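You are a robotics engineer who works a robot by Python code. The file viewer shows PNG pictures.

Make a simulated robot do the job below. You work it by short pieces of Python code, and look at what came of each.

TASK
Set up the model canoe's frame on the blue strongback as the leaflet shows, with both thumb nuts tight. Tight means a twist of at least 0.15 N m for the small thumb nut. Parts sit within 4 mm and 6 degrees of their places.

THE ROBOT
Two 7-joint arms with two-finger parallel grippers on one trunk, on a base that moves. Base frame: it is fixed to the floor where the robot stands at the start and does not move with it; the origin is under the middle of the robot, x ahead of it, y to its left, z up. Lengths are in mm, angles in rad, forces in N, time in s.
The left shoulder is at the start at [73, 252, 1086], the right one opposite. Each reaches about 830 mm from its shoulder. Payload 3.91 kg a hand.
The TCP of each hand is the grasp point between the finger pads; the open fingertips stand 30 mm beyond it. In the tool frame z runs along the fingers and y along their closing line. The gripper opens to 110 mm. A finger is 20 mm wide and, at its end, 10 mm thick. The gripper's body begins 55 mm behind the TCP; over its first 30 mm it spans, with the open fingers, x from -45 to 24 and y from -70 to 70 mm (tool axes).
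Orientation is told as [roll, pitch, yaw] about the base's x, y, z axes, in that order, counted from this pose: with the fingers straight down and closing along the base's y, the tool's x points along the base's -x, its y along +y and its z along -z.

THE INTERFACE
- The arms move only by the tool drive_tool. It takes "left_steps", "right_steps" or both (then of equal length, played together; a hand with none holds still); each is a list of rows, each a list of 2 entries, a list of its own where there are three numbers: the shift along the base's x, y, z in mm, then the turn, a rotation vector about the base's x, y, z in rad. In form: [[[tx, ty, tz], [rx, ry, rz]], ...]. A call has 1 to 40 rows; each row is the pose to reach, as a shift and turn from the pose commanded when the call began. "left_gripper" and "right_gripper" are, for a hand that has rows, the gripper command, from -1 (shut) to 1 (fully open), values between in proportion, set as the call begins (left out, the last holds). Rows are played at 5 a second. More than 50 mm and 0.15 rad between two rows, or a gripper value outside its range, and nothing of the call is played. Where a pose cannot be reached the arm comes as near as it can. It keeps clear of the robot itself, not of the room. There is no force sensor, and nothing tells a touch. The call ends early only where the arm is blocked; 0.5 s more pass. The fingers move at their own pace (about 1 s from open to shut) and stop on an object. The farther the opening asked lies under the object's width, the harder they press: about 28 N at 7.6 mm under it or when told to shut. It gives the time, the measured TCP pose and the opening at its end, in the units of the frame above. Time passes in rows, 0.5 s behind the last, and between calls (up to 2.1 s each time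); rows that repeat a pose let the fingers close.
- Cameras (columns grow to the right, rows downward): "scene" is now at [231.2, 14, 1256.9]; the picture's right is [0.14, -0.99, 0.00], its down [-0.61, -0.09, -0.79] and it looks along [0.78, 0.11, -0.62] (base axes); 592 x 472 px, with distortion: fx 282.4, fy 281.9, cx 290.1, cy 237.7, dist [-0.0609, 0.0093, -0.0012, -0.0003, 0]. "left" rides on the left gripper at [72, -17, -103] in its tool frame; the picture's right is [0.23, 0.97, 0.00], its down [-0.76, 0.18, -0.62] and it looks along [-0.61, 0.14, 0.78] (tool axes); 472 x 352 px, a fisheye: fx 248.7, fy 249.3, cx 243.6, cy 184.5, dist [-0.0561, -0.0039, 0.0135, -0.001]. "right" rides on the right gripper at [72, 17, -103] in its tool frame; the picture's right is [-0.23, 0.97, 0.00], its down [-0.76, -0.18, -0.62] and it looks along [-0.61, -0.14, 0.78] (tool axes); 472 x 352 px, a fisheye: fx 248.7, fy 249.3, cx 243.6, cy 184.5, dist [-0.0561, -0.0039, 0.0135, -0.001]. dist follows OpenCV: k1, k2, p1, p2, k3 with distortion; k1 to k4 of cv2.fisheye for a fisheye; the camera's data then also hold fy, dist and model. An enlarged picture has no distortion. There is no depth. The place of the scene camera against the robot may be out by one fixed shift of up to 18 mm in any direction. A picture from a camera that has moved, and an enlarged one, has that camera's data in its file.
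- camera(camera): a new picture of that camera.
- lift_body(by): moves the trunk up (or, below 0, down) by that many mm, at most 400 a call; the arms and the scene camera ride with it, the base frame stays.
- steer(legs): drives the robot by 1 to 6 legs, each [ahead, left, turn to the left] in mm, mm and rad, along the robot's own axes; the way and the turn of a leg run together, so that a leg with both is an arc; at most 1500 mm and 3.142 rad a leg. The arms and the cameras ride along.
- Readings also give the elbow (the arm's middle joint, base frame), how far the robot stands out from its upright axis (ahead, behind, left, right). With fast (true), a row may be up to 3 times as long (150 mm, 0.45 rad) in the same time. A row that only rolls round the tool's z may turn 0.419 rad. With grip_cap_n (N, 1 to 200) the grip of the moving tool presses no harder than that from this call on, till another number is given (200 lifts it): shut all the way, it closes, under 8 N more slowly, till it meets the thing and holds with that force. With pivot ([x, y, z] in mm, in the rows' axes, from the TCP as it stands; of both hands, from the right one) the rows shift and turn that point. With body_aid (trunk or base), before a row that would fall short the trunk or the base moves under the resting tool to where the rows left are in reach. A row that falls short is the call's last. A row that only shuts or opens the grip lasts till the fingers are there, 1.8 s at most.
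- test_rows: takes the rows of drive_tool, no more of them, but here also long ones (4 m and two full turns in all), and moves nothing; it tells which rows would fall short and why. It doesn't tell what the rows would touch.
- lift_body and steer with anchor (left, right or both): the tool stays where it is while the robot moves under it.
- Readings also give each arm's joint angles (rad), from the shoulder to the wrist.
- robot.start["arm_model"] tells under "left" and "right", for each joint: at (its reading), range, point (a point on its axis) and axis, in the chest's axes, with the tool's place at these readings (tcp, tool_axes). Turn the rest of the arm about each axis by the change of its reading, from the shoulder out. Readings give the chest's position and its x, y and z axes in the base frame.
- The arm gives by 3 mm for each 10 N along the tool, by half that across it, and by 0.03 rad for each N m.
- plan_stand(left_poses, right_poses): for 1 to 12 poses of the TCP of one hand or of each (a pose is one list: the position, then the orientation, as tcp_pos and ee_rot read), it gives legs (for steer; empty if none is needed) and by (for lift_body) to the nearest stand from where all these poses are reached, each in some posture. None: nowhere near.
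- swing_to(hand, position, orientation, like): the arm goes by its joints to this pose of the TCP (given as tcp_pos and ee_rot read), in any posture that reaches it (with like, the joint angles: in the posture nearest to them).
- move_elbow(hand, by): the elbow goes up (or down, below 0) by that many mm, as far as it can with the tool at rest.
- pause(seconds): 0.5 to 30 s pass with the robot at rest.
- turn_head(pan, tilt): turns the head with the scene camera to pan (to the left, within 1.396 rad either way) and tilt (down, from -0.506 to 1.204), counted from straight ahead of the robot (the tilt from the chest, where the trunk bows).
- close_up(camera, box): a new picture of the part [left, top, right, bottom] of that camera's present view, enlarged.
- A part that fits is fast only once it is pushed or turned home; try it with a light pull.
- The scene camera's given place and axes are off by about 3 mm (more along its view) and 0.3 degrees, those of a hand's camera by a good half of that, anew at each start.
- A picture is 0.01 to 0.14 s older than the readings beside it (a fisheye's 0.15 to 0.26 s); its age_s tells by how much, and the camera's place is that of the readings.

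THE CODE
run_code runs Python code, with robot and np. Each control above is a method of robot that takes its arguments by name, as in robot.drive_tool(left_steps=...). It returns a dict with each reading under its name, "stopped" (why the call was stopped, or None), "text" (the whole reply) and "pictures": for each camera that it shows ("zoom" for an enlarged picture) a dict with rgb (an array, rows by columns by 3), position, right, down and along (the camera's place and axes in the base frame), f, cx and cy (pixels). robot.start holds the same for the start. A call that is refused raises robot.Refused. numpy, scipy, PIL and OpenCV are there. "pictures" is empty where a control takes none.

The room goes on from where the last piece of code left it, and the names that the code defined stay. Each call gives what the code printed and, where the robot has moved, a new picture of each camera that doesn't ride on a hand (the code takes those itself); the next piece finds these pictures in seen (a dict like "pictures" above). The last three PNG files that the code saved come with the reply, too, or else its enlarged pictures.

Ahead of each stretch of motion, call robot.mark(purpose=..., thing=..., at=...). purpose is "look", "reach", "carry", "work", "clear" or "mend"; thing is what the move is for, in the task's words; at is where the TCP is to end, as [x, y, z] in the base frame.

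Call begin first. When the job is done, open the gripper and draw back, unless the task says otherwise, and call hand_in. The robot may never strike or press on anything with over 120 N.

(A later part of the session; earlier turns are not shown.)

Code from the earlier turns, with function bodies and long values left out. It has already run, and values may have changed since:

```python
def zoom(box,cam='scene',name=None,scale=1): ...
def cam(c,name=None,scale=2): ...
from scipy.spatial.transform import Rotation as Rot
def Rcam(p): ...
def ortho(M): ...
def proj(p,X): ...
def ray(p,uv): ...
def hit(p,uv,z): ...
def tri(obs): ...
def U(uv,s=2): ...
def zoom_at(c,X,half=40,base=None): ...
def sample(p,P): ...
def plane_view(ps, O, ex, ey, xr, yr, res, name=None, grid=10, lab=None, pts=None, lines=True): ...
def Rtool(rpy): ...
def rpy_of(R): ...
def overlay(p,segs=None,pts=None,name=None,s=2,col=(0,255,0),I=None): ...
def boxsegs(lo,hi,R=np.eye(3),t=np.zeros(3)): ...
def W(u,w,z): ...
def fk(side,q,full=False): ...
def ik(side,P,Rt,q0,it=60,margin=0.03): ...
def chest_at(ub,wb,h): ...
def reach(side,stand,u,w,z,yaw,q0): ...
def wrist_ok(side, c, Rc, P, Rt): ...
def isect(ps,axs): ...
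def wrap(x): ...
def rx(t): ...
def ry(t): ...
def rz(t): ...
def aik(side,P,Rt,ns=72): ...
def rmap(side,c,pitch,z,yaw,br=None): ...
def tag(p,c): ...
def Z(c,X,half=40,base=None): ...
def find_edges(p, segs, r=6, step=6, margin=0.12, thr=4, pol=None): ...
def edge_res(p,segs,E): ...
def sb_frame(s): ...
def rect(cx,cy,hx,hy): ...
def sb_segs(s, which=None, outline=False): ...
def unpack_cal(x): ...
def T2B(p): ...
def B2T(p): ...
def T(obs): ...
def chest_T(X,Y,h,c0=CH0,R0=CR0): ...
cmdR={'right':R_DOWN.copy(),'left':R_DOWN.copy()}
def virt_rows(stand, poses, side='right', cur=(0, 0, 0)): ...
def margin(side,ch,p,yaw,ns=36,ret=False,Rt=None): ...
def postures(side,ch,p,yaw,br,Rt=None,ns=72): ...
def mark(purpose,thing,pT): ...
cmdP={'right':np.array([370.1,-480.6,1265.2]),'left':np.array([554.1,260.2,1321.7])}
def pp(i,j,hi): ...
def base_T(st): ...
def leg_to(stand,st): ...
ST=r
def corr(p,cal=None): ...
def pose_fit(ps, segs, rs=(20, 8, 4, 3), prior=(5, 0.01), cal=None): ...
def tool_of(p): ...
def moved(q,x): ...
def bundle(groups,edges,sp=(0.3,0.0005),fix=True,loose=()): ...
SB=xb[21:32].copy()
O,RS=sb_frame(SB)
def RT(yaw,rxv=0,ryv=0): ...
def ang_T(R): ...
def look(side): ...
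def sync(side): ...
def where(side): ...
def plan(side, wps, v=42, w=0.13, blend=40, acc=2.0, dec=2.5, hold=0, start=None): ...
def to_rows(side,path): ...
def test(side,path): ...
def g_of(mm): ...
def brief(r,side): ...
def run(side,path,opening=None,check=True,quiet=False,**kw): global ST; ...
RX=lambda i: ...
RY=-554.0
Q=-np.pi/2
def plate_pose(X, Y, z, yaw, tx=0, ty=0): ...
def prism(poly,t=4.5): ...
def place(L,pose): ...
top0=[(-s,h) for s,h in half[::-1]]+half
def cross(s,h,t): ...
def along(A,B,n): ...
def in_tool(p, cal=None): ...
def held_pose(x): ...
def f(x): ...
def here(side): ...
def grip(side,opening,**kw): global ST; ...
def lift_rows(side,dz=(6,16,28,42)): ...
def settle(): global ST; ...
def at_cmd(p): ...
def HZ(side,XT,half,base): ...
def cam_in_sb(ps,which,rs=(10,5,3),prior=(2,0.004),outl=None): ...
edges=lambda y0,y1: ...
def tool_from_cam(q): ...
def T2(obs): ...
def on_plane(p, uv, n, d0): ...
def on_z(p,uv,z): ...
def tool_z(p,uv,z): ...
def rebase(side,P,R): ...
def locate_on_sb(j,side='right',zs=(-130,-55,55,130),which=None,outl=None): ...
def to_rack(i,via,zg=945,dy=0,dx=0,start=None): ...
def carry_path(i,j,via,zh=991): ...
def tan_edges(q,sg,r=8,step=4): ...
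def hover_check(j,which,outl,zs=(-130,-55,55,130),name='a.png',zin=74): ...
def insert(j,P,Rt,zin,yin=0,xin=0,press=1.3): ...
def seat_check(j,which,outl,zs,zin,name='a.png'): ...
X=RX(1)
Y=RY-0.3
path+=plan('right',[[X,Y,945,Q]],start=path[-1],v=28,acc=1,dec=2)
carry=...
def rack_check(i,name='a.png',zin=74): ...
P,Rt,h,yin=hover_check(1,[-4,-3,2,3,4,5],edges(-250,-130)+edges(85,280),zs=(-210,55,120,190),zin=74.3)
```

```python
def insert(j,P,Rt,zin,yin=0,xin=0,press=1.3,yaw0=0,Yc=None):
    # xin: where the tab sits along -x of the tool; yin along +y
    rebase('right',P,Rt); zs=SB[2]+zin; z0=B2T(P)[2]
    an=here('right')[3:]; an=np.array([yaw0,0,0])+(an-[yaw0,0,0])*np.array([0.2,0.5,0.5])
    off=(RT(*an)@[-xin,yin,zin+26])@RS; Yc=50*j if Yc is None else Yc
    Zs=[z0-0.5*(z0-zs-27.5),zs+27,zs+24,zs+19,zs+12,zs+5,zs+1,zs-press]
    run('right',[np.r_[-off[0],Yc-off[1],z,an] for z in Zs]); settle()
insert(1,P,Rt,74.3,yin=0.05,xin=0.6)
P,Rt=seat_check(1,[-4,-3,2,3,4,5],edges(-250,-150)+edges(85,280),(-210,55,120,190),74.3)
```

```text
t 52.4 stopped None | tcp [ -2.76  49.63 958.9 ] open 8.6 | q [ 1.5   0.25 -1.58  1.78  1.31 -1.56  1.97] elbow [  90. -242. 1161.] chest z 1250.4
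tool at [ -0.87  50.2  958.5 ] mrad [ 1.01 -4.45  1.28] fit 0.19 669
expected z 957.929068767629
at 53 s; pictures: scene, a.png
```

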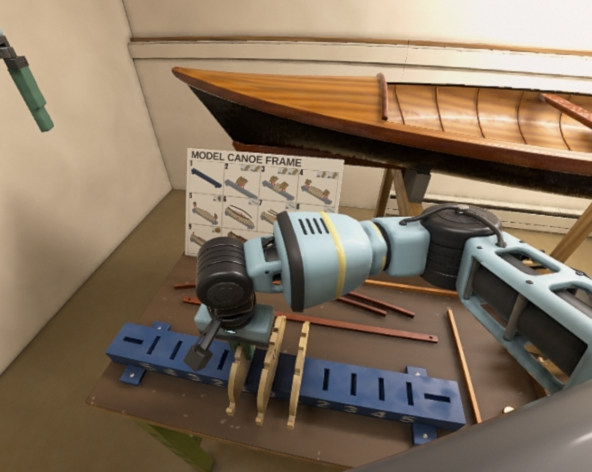

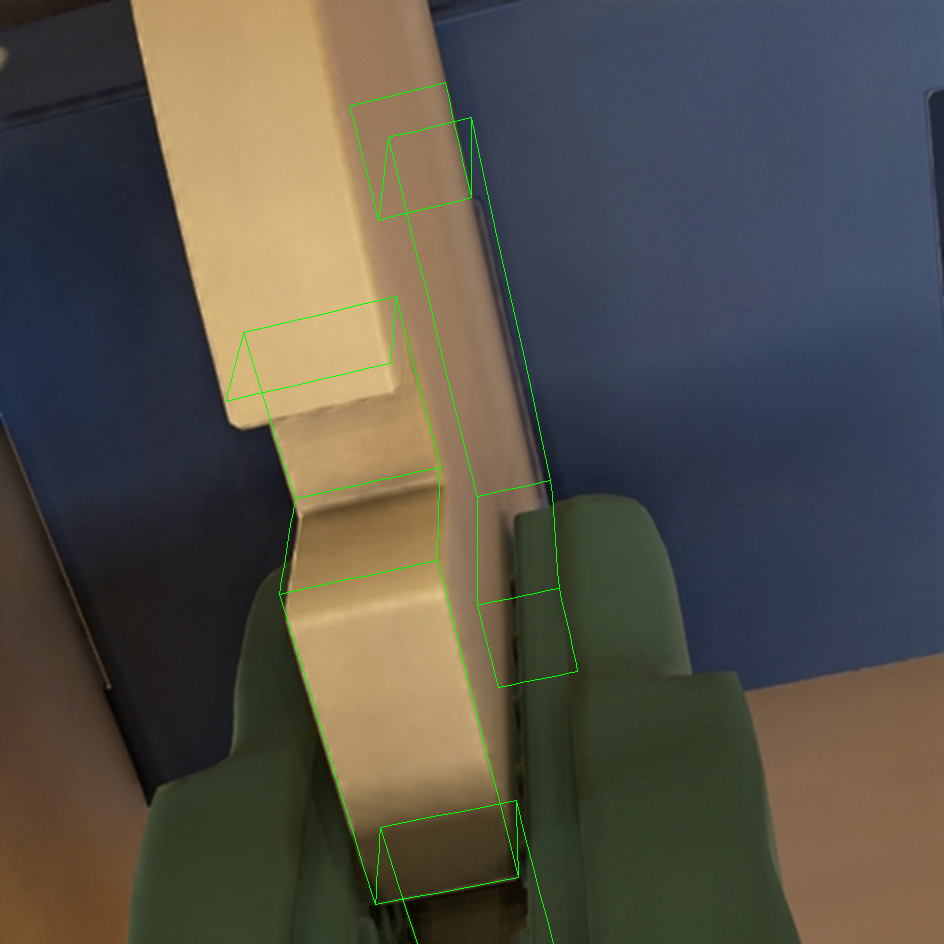

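```python
mark('clear','mould 1',[0,50,1015]); grip('right',22)
mark('reach','mould 2',[RX(11),RY,945])
path=to_rack(11,[[0,50,1025,0],[150,-250,1040,-0.8]],dx=0.6,zg=944)
run('right',path); settle()
h=rack_check(11)
```

```text
t 53.5 stopped None | tcp [ -2.2   49.95 958.2 ] open 21.6 | q [ 1.5   0.25 -1.58  1.78  1.31 -1.55  1.97] elbow [  92. -240. 1160.] chest z 1250.2
t 58.2 stopped None | tcp [ 310.63 -554.01  942.9 ] open 21.6 | q [ 1.36  1.29 -1.4   1.    1.59 -1.34  1.7 ] elbow [  14. -565. 1206.] chest z 1251.6
at 59 s; pictures: scene, a.png
```

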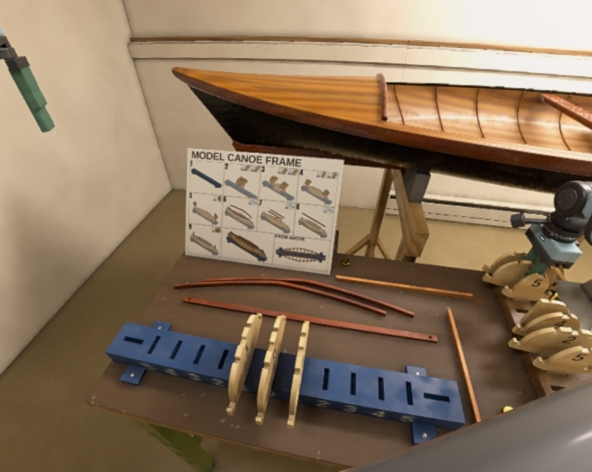

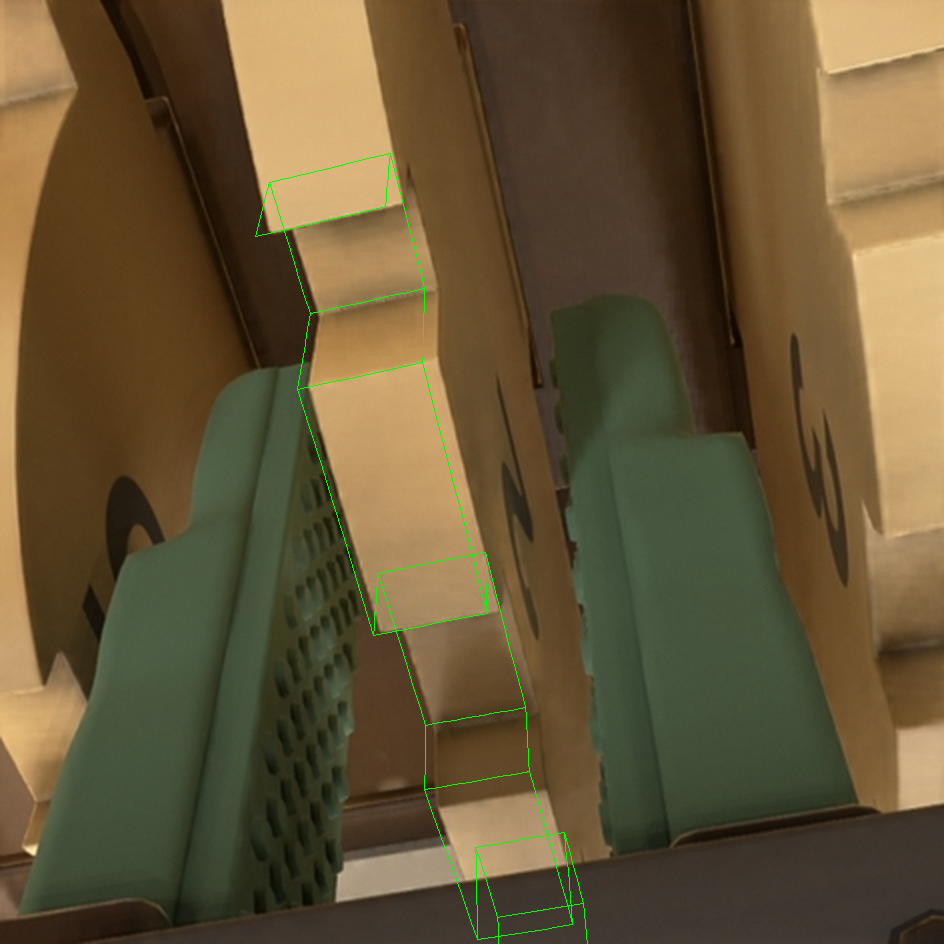

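```python
grip('right',0)
mark('carry','mould 2',[0,-100,957])
path=carry_path(11,-2,[[RX(11)-3,-380,1012,Q],[160,-270,1015,Q+0.8],[30,-145,1012,0],[0,-100,1003,0]],zh=989)
run('right',path); settle()
P,Rt,h,yin=hover_check(-2,[-6,-5,-4,-3,3,4],edges(-330,-145)+edges(130,250),zs=(-190,-120,-55,270),zin=73)
```

```text
t 59.3 stopped None | tcp [ 311.07 -553.98  943.2 ] open 8.8 | q [ 1.36  1.29 -1.4   1.    1.59 -1.33  1.7 ] elbow [  11. -565. 1207.] chest z 1251.6
t 64.8 stopped None | tcp [  -0.01 -100.15  988.3 ] open 8.8 | q [ 1.5   0.7  -1.53  2.27  1.34 -1.6   2.  ] elbow [  98. -392. 1179.] chest z 1249.5
tool at [ -0.95 -99.7  988.35] mrad [-0.42 -4.26 -3.72] fit 0.27 650
tab y in hand 0.04 spread 0.02 40
tab end in T [  -0.58 -100.09  889.35]
at 65 s; pictures: scene, a.png
```

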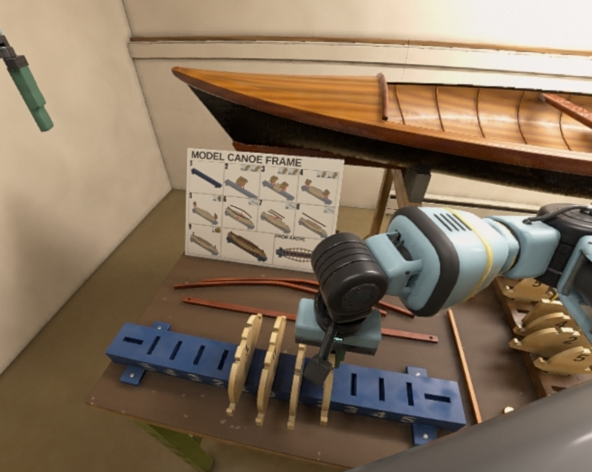

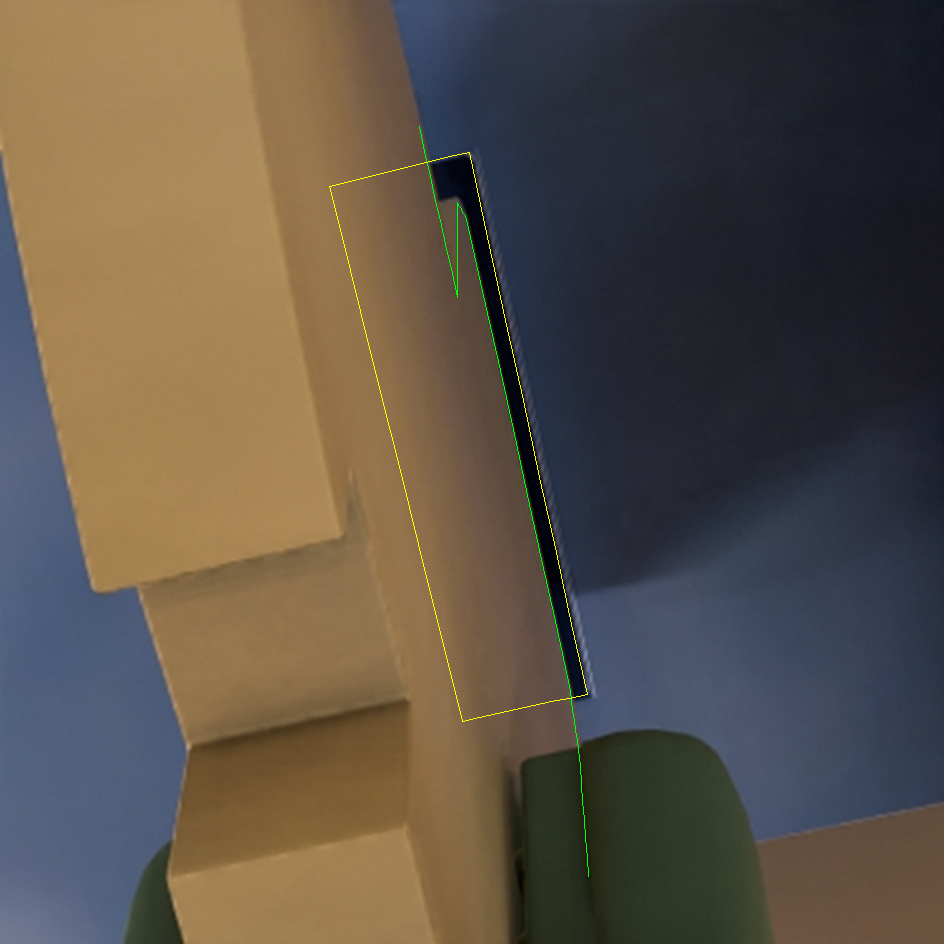

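```python
insert(-2,P,Rt,73,yin=0.04,xin=-0.2)
P,Rt=seat_check(-2,[-6,-5,-4,-3,4],edges(-330,-145)+edges(180,250),(-190,-120,-55,290),73)
```

```text
t 67.1 stopped None | tcp [ -0.21 -99.85 957.2 ] open 8.8 | q [ 1.44  0.7  -1.57  2.24  1.25 -1.56  1.98] elbow [  96. -390. 1159.] chest z 1249.6
tool at [  0.09 -99.26 956.7 ] mrad [-0.42 -4.42 -5.41] fit 0.34 588
expected z 956.6290687676291
at 68 s; pictures: scene, a.png
```

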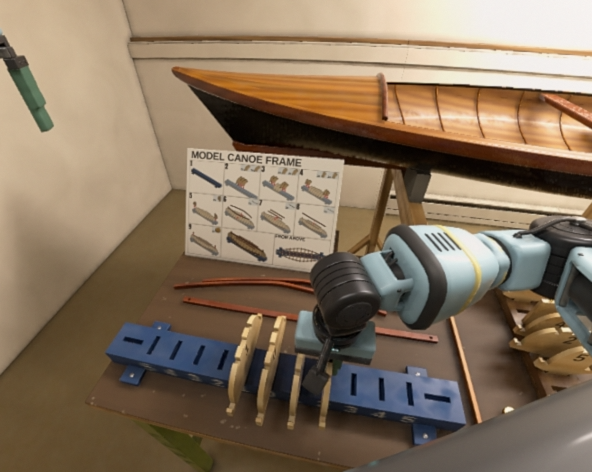

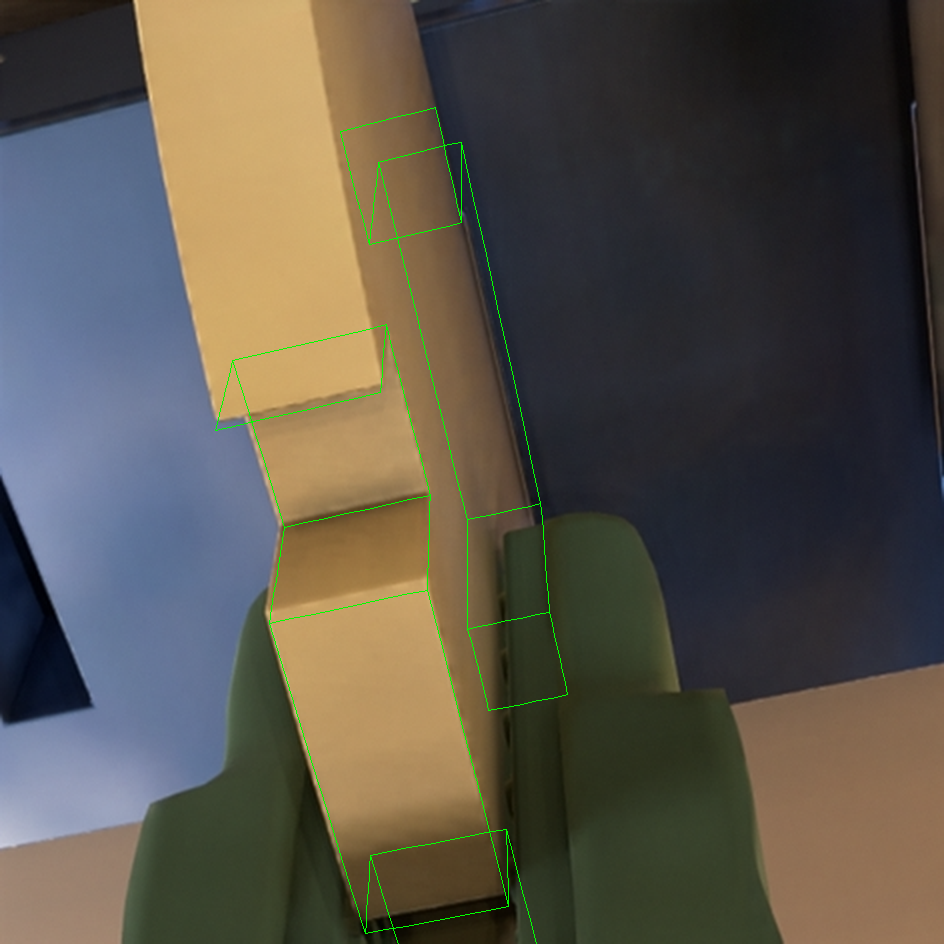

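```python
mark('clear','mould 2',[0,-100,1015]); grip('right',22)
mark('reach','mould 3',[RX(12),RY,945])
path=to_rack(12,[[0,-100,1025,0],[190,-300,1040,-0.8]],dx=1.0,zg=945)
run('right',path); settle()
h=rack_check(12)
```

```text
t 68.2 stopped None | tcp [   0.27 -100.26  955.4 ] open 21.8 | q [ 1.44  0.7  -1.58  2.24  1.25 -1.56  1.98] elbow [  96. -390. 1159.] chest z 1249.5
t 72.8 stopped None | tcp [ 347.97 -554.85  945.1 ] open 21.8 | q [ 1.39  1.12 -1.33  0.68  1.54 -1.39  1.55] elbow [  47. -519. 1191.] chest z 1250.7
at 73 s; pictures: scene, a.png
```

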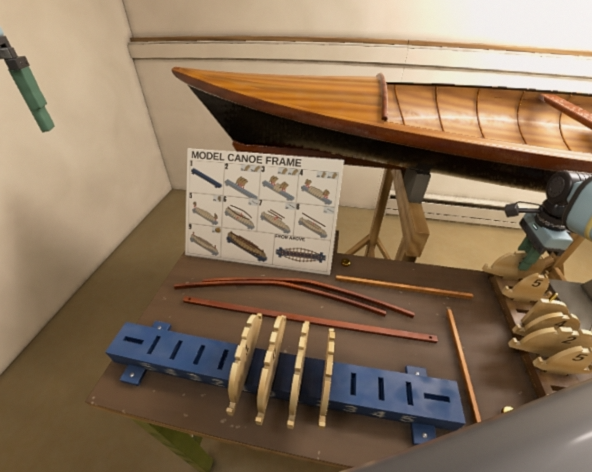

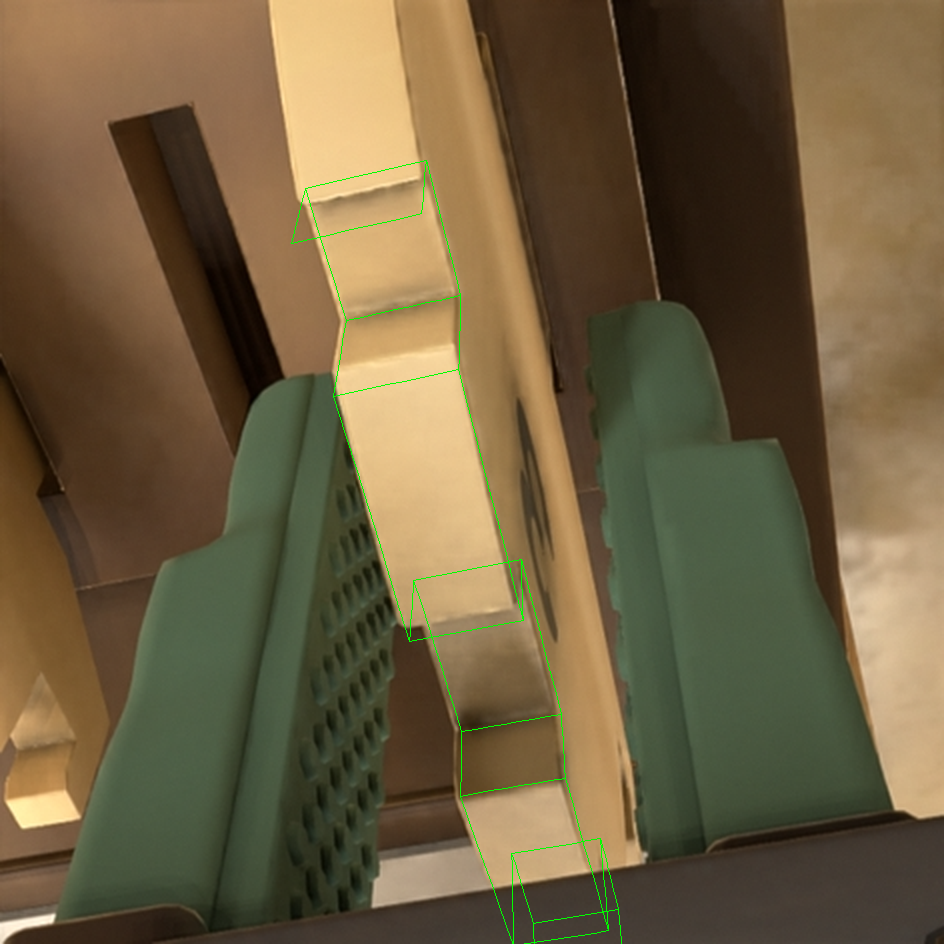

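```python
grip('right',0)
mark('carry','mould 3',[0,-150,958])
path=carry_path(12,-3,[[RX(12)-6,-400,1012,Q],[190,-290,1015,Q+0.8],[45,-185,1012,0],[0,-150,1003,0]],zh=990)
run('right',path); settle()
P,Rt,h,yin=hover_check(-3,[-6,-5,-4],edges(-335,-195),zs=(-160,-110,-55),zin=74.3)
```

```text
t 74.3 stopped None | tcp [ 347.85 -555.13  945.2 ] open 8.8 | q [ 1.39  1.12 -1.33  0.68  1.54 -1.39  1.56] elbow [  46. -519. 1192.] chest z 1250.7
t 79.4 stopped None | tcp [  -0.62 -149.67  990.8 ] open 8.8 | q [ 1.47  0.88 -1.51  2.39  1.33 -1.59  1.94] elbow [  86. -449. 1182.] chest z 1251.2
tool at [  -0.5  -149.47  991.14] mrad [-2.17  2.7  -0.65] fit 0.31 549
tab y in hand -0.05 spread 0.02 40
tab end in T [  -0.44 -149.25  890.84]
at 80 s; pictures: scene, a.png
```

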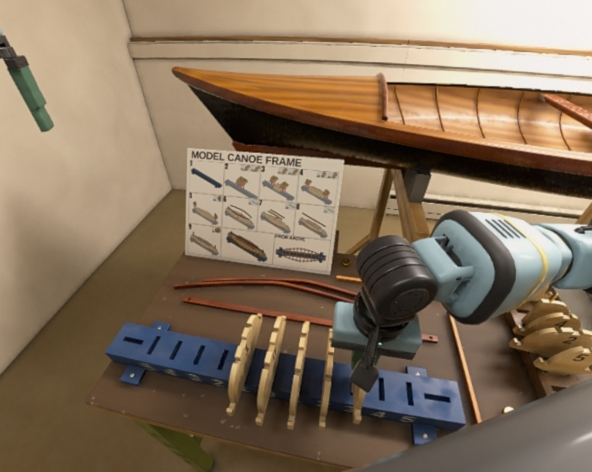

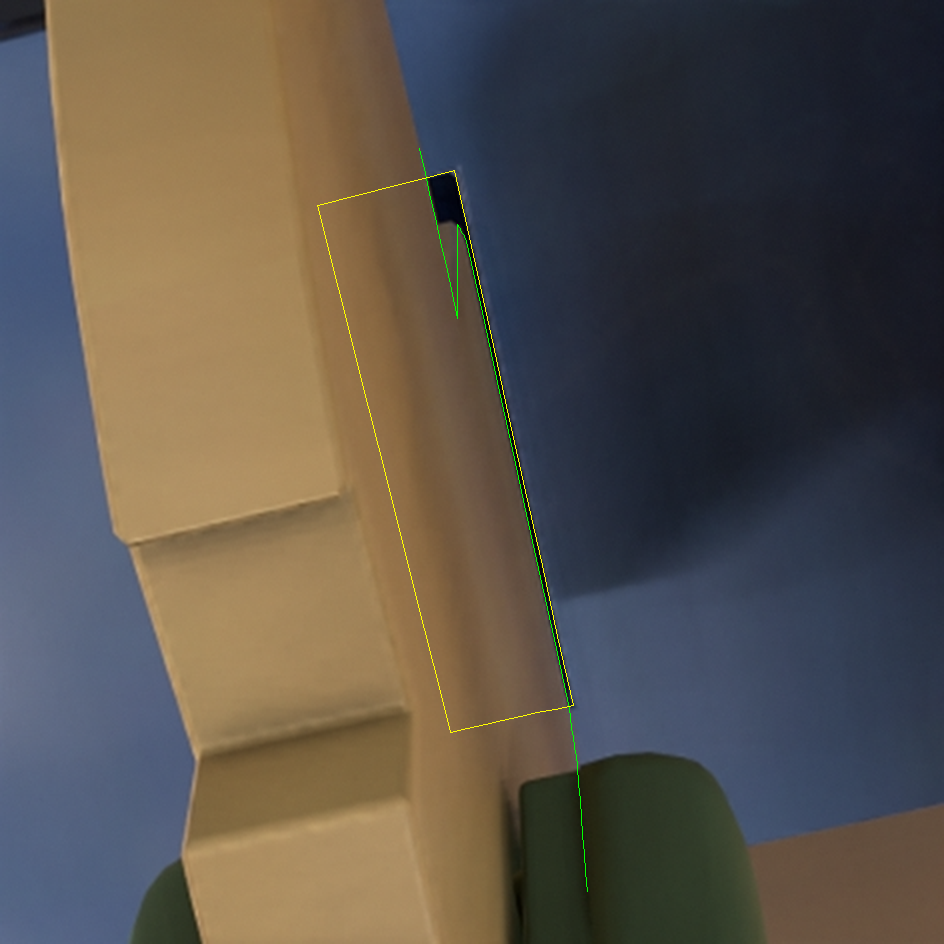

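```python
insert(-3,P,Rt,74.3,yin=-0.05,xin=-0.2)
P,Rt=seat_check(-3,[-6,-5,-4],edges(-335,-195),(-160,-110,-55),74.3)
```

```text
t 81.7 stopped None | tcp [  -0.23 -149.51  960.2 ] open 8.8 | q [ 1.42  0.87 -1.57  2.35  1.24 -1.54  1.92] elbow [  79. -449. 1168.] chest z 1250.2
tool at [   0.29 -149.82  958.8 ] mrad [-0.98 -3.24  0.73] fit 0.39 532
expected z 957.929068767629
at 82 s; pictures: scene, a.png
```

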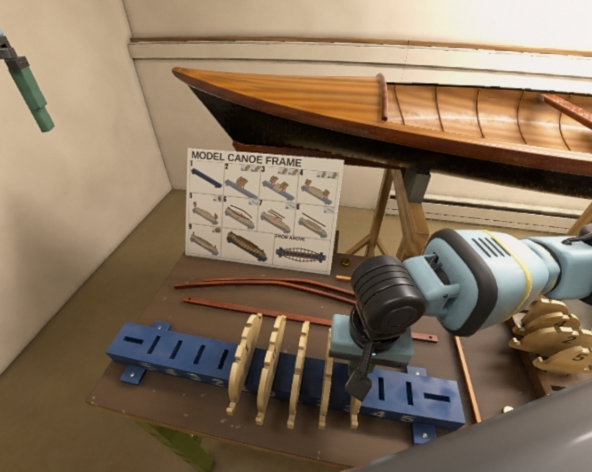

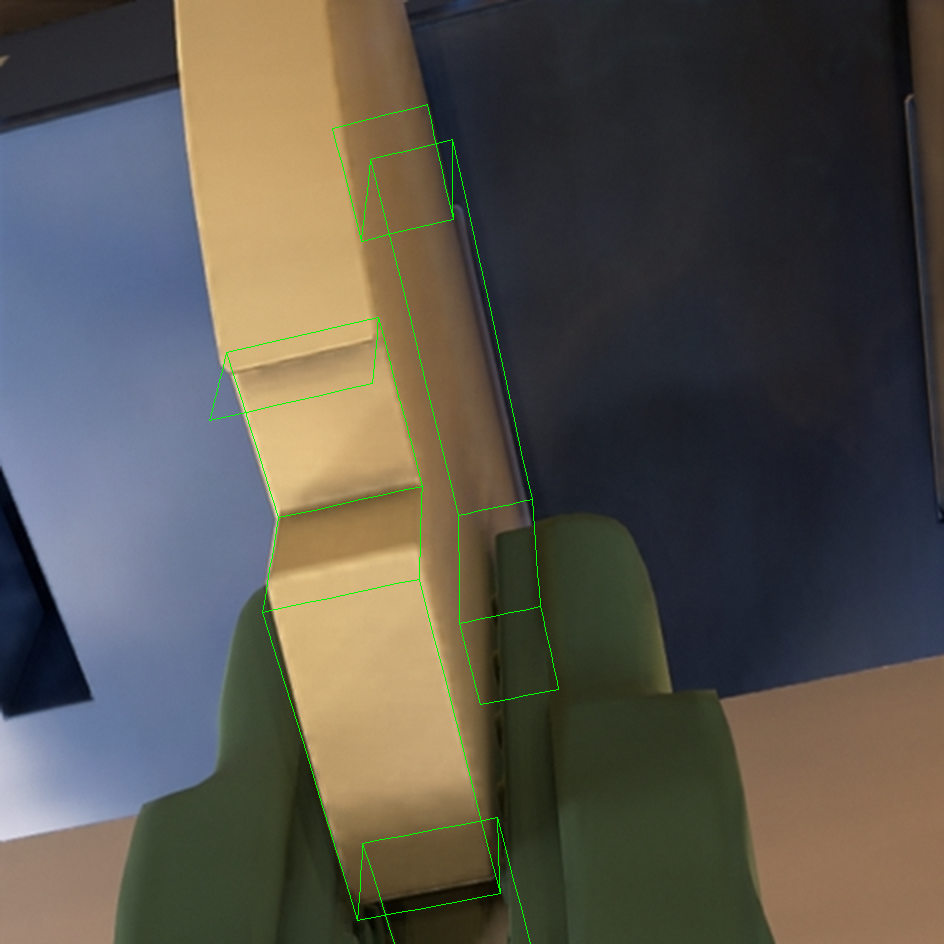

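```python
mark('clear','mould 3',[0,-150,1015]); grip('right',22)
mark('reach','mould 2',[RX(6),RY,945])
path=to_rack(6,[[0,-150,1025,0],[100,-290,1040,-0.8]],dx=0.7,zg=945)
run('right',path); settle()
h=rack_check(6)
def carry_high(j,via,zh=990,yaw=0):
    s=here('right'); up=lift_rows('right')
    return up+plan('right',[[s[0],s[1],1010,Q]]+via+[[8,50*j-30,1095,yaw],[0,50*j,1082,yaw],[0,50*j,zh,yaw]],blend=[20]+[60]*len(via)+[20,14],start=up[-1],acc=1,dec=4)
path=carry_high(2,[[RX(6)-3,-400,1075,Q],[100,-250,1095,Q+0.6]]); print(test('right',path)); print(np.array(path)[:,:4])
```

```text
t 83.0 stopped None | tcp [   1.13 -150.92  957.5 ] open 21.6 | q [ 1.41  0.87 -1.58  2.35  1.23 -1.54  1.92] elbow [  79. -448. 1171.] chest z 1250.1
t 87.2 stopped None | tcp [ 131.36 -555.45  945.4 ] open 21.6 | q [ 1.42  1.83 -1.66  1.84  1.55 -1.15  2.01] elbow [-131. -649. 1263.] chest z 1249.7
every row is in reach
[[ 131.2  -554.3   951.     -1.57]
 [ 131.2  -554.3   961.     -1.57]
 [ 131.2  -554.3   973.     -1.57]
 [ 131.2  -554.3   987.     -1.57]
 [ 131.1  -550.09 1006.27   -1.57]
 [ 130.28 -516.1  1026.09   -1.57]
 [ 129.4  -479.19 1041.64   -1.57]
 [ 128.4  -442.22 1057.01   -1.57]
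 [ 125.91 -404.45 1070.06   -1.53]
 [ 121.09 -365.91 1079.26   -1.43]
 [ 115.39 -333.93 1083.81   -1.31]
 [ 109.7  -302.93 1087.94   -1.18]
 [ 103.41 -270.94 1091.66   -1.06]
 [  95.16 -235.77 1094.04   -0.93]
 [  84.92 -197.62 1094.98   -0.81]
 [  73.87 -159.12 1095.     -0.7 ]
 [  62.8  -120.62 1095.     -0.58]
 [  51.74  -82.12 1095.     -0.46]
 [  40.67  -43.63 1095.     -0.34]
 [  29.6    -5.13 1095.     -0.23]
 [  18.53   33.37 1095.     -0.11]
 [   7.61   71.74 1092.79   -0.01]
 [   0.02   99.92 1070.11    0.  ]
 [   0.    100.   1035.06    0.  ]
 [   0.    100.   1010.03    0.  ]
 [   0.    100.    995.01    0.  ]
 [   0.    100.    990.      0.  ]]
at 88 s; pictures: scene, a.png
```

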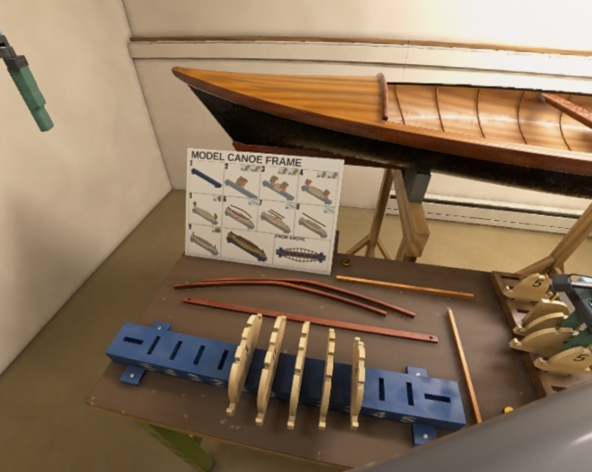

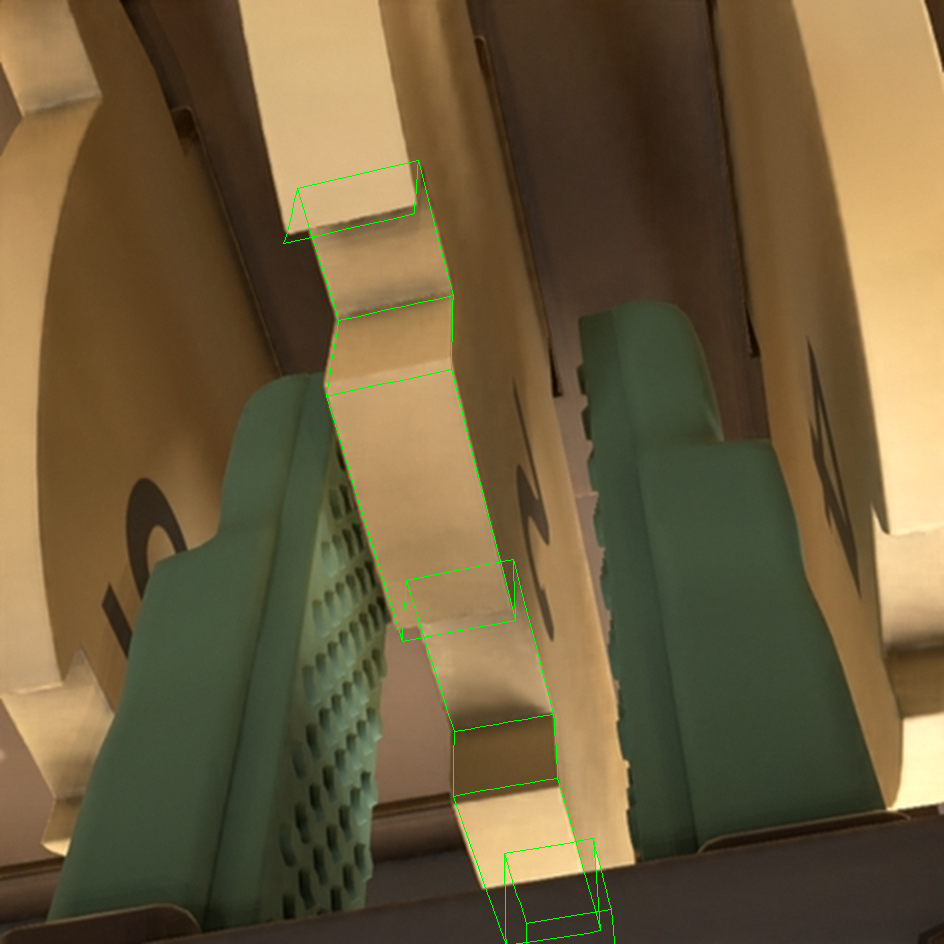

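```python
grip('right',0)
mark('carry','mould 2',[0,100,958])
run('right',path); settle()
P,Rt,h,yin=hover_check(2,[3,4,5,6],edges(135,335),zs=(55,110,170),zin=74.5)
```

```text
t 88.3 stopped None | tcp [ 131.27 -555.41  945.7 ] open 9.1 | q [ 1.42  1.83 -1.66  1.84  1.55 -1.15  2.01] elbow [-131. -649. 1263.] chest z 1249.7
t 94.0 stopped None | tcp [  0.54  98.6  989.9 ] open 9.1 | q [ 1.55  0.12 -1.53  1.61  1.37 -1.6   1.92] elbow [  77. -199. 1178.] chest z 1250.0
tool at [  2.15  98.82 990.04] mrad [ 1.09 -3.14 11.26] fit 0.17 542
tab y in hand 0.0 spread 0.02 40
tab end in T [  1.02  98.51 889.54]
at 95 s; pictures: scene, a.png
```

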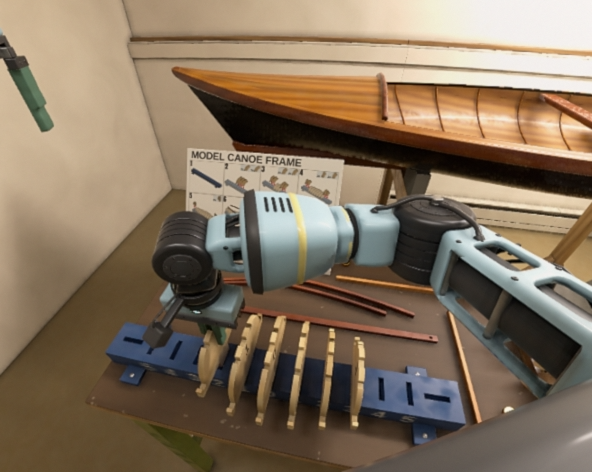

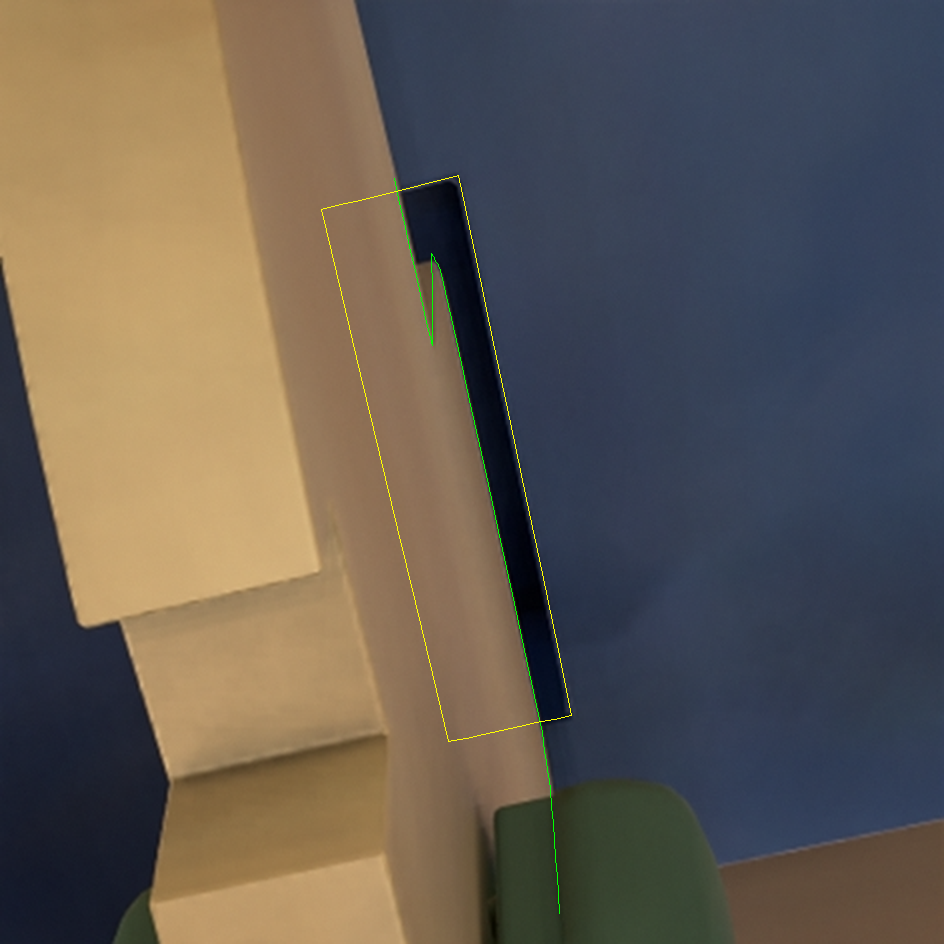

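```python
print(ang_T(Rtool(ST['right_ee_rot']))*1000, ang_T(look('right')[2])*1000)
insert(2,P,Rt,74.5,yin=0.0,xin=0.3)
P,Rt=seat_check(2,[3,4,5,6],edges(135,335),(55,110,170),74.5)
print(ang_T(Rtool(ST['right_ee_rot']))*1000, ang_T(look('right')[2])*1000)
```

```text
[ 1.54 -3.01  7.  ] [ 3.01 -2.09  6.39]
t 96.4 stopped None | tcp [ -1.01  99.56 958.3 ] open 9.1 | q [ 1.51  0.11 -1.58  1.59  1.32 -1.54  1.91] elbow [  75. -199. 1166.] chest z 1249.7
tool at [ -0.47 100.35 958.28] mrad [ 2.13 -0.06  6.52] fit 0.19 552
expected z 958.1290687676291
[ 2.52 -0.    1.  ] [ 4.72 -0.    0.38]
at 97 s; pictures: scene, a.png
```

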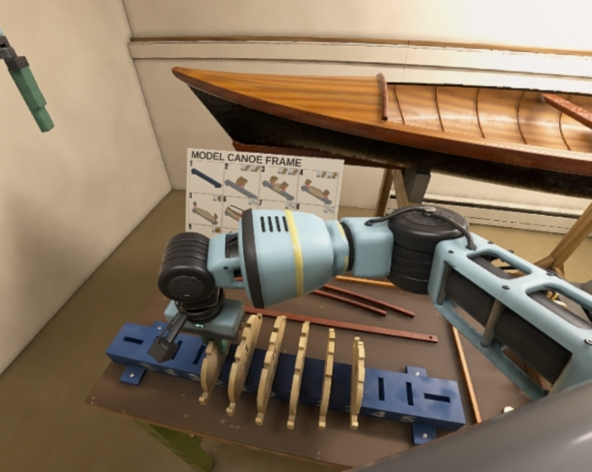

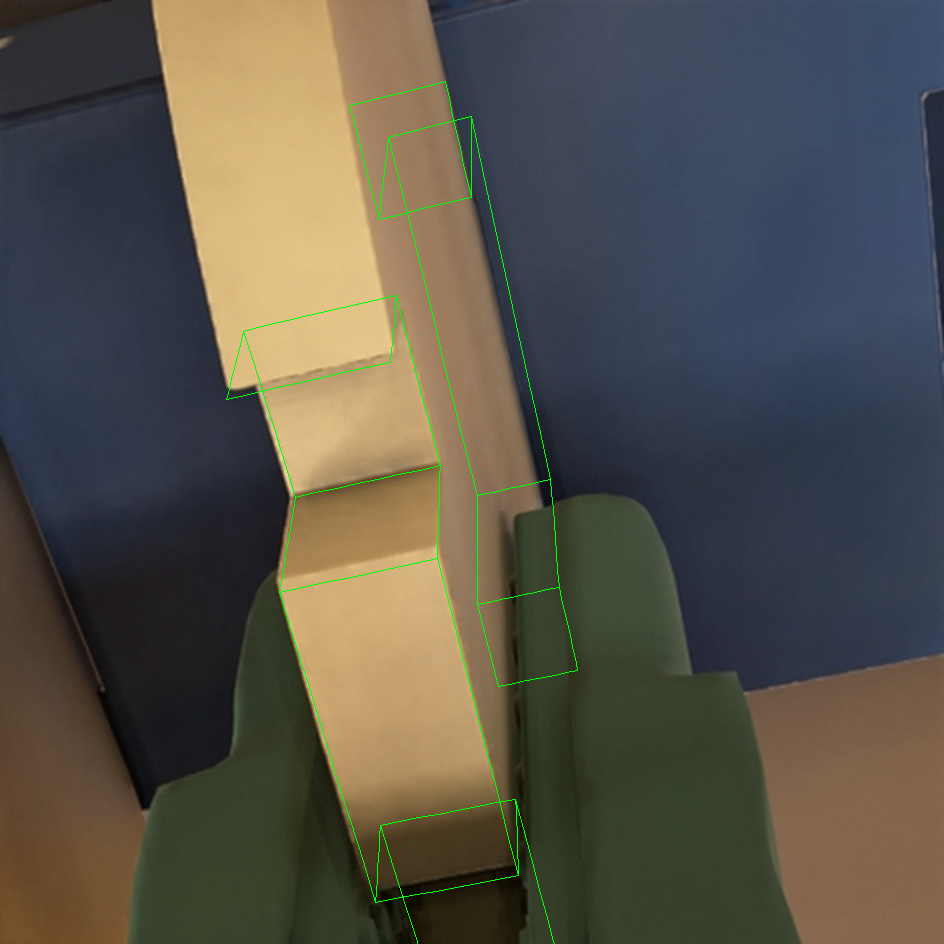

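```python
LOG=[]
def logpose(P,Rt,side='right'):
    _,P2,R2=look(side); LOG.append((B2T(P),ang_T(Rt),(B2T(ST[side+'_tcp_pos'])+B2T(P2))/2,(ang_T(Rtool(ST[side+'_ee_rot']))+ang_T(R2))/2))
    print('fit-read',LOG[-1][0]-LOG[-1][2],(LOG[-1][1]-LOG[-1][3])*1000)
logpose(P,Rt)
mark('clear','mould 2',[0,100,1015]); grip('right',22)
def blend_sync(side='right',k=0.5):
    # pull my belief of the commanded turn toward the readings (free air only)
    _,P2,R2=look(side); Rm=Rot.concatenate([Rot.from_matrix(R2),Rot.from_matrix(Rtool(ST[side+'_ee_rot']))]).mean()
    d=(Rm*Rot.from_matrix(cmdR[side]).inv()).as_rotvec(); rebase(side,cmdP[side],Rot.from_rotvec(k*d).as_matrix()@cmdR[side])
blend_sync(k=0.8)
mark('reach','mould 3',[RX(2),RY,945])
X=RX(2)+0.7; Y=RY-0.3
path=plan('right',[[0,100,1025,0],[95,-290,1035,-0.85],[55,-480,1035,-1.4],[X,Y,1012,Q]],blend=[30,70,60],dec=3,acc=1.5)
path+=plan('right',[[X,Y,945,Q]],start=path[-1],v=28,acc=1,dec=2)
run('right',path); settle()
h=rack_check(2)
carry=[np.array([X,Y,z,Q,0,0]) for z in (951,961,975,1000)]
carry+=plan('right',[[X,Y,1092,Q],[60,-470,1095,-1.35],[95,-290,1095,-0.85],[8,120,1095,0],[0,150,1082,0],[0,150,990,0]],blend=[14,60,70,20,14],start=carry[-1],acc=0,dec=4)
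print(test('right',carry))
```

```text
fit-read [ 0.83  0.66 -0.01] [-1.49 -0.06  5.83]
t 97.4 stopped None | tcp [ -2.04 101.27 956.6 ] open 21.8 | q [ 1.51  0.11 -1.58  1.58  1.32 -1.54  1.91] elbow [  74. -198. 1165.] chest z 1249.6
t 102.8 stopped None | tcp [ -15.82 -555.26  943.8 ] open 21.8 | q [ 1.49  2.22 -1.87  2.27  1.35 -1.08  2.08] elbow [-262. -657. 1283.] chest z 1250.2
every row is in reach
at 103 s; pictures: scene, a.png
```

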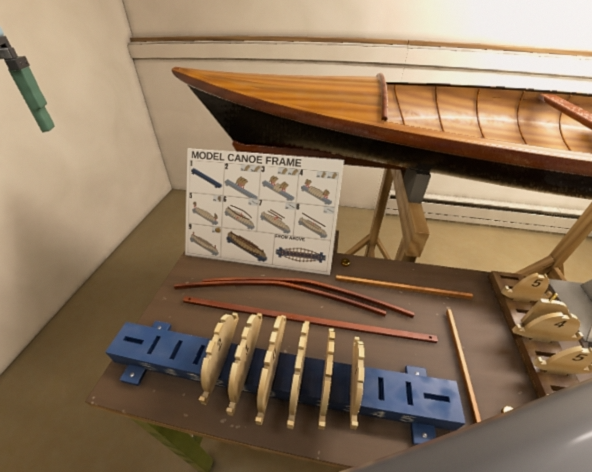

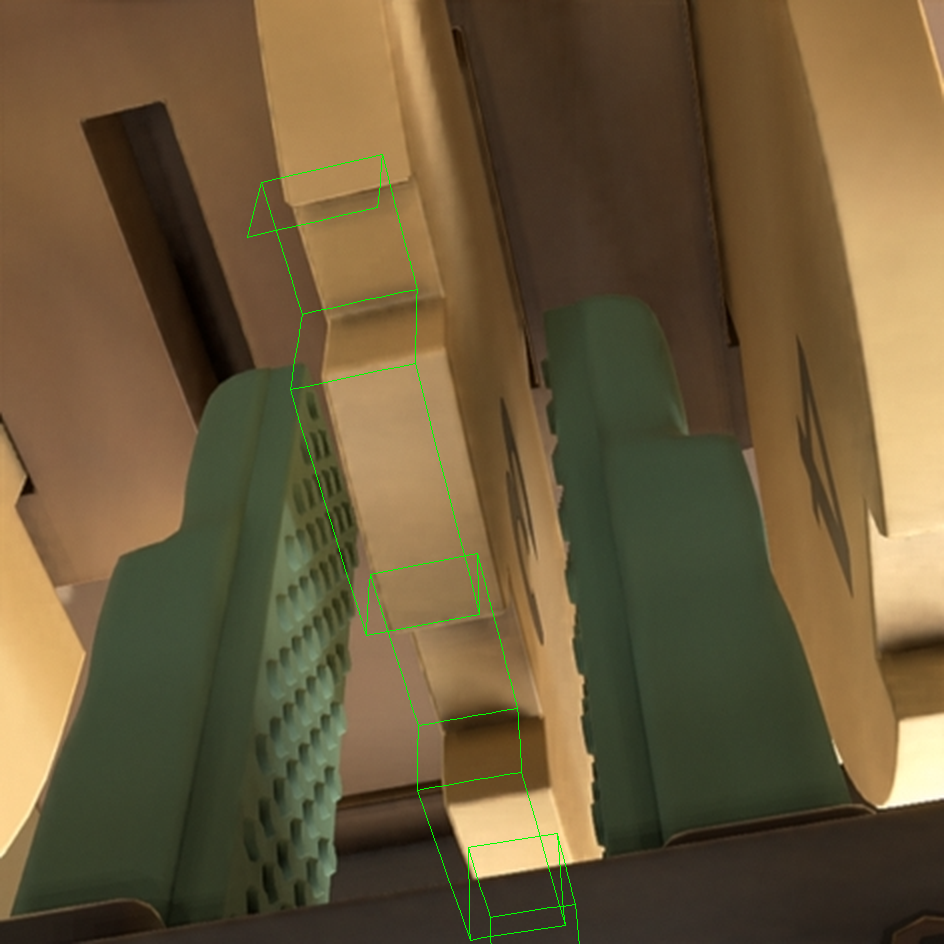

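```python
def nudge_grip(side,dT,opening=0):
    # the hand is found to stand dT short of its aim: mend the belief and close on the way
    s=here(side); cmdP[side]=cmdP[side]-RS@np.array(dT,float)
    return run(side,[s],opening=opening,check=False)
nudge_grip('right',[1.8,0,0])
mark('carry','mould 3',[0,150,958])
run('right',carry); settle()
P,Rt,h,yin=hover_check(3,[4,5,6],edges(185,335),zs=(55,110,160),zin=73.3); logpose(P,Rt)
```

```text
t 103.9 stopped None | tcp [ -12.72 -554.79  944.4 ] open 8.7 | q [ 1.49  2.22 -1.87  2.26  1.35 -1.08  2.09] elbow [-261. -658. 1283.] chest z 1250.2
t 109.8 stopped None | tcp [  0.76 150.34 989.8 ] open 8.7 | q [ 1.57 -0.04 -1.54  1.38  1.37 -1.58  1.85] elbow [  57. -152. 1187.] chest z 1249.6
tool at [  1.15 150.58 989.55] mrad [ 0.05 -2.46 -6.24] fit 0.15 499
tab y in hand 0.1 spread 0.03 40
tab end in T [  1.77 150.43 890.25]
fit-read [ 1.04  0.58 -0.24] [-0.9   1.17  2.62]
at 110 s; pictures: scene, a.png
```

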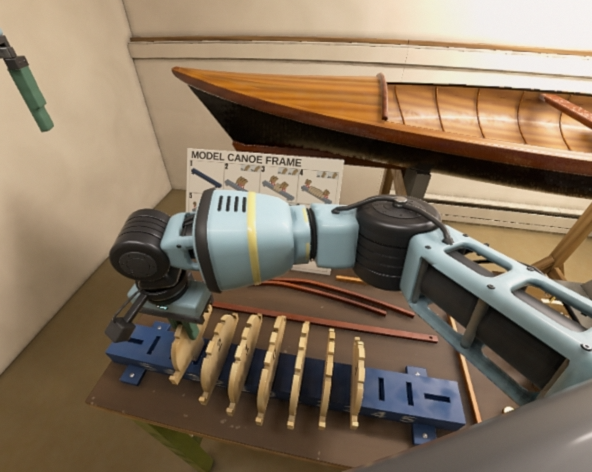

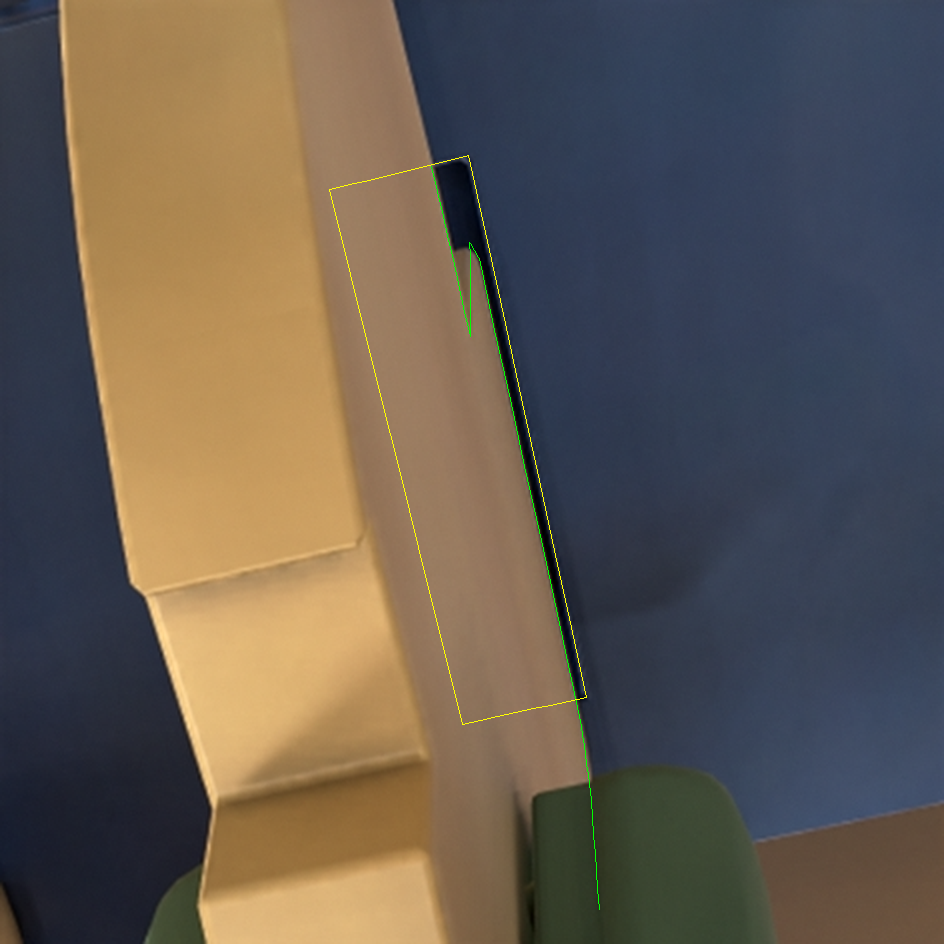

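```python
LAST={}
_rebase=rebase
def rebase(side,P,R):
    LAST[side]=(np.array(P)-cmdP[side],Rot.from_matrix(R@cmdR[side].T).as_rotvec()); _rebase(side,P,R)
def unbase(side,k=0.6):
    dp,dr=LAST[side]; _rebase(side,cmdP[side]-k*dp,Rot.from_rotvec(-k*dr).as_matrix()@cmdR[side]); LAST[side]=(dp*0,dr*0)
insert(3,P,Rt,73.3,yin=0.1,xin=0.3)
P,Rt=seat_check(3,[4,5,6],edges(185,335),(55,110,160),73.3); logpose(P,Rt)
```

```text
t 112.2 stopped None | tcp [ -3.34 151.14 957.5 ] open 8.7 | q [ 1.52 -0.04 -1.57  1.36  1.33 -1.53  1.84] elbow [  47. -153. 1168.] chest z 1249.7
tool at [ -1.21 150.19 956.96] mrad [ 0.74 -1.31 -3.51] fit 0.16 531
expected z 956.929068767629
fit-read [ 1.9   0.11 -0.56] [-0.87  0.87  4.32]
at 113 s; pictures: scene, a.png
```

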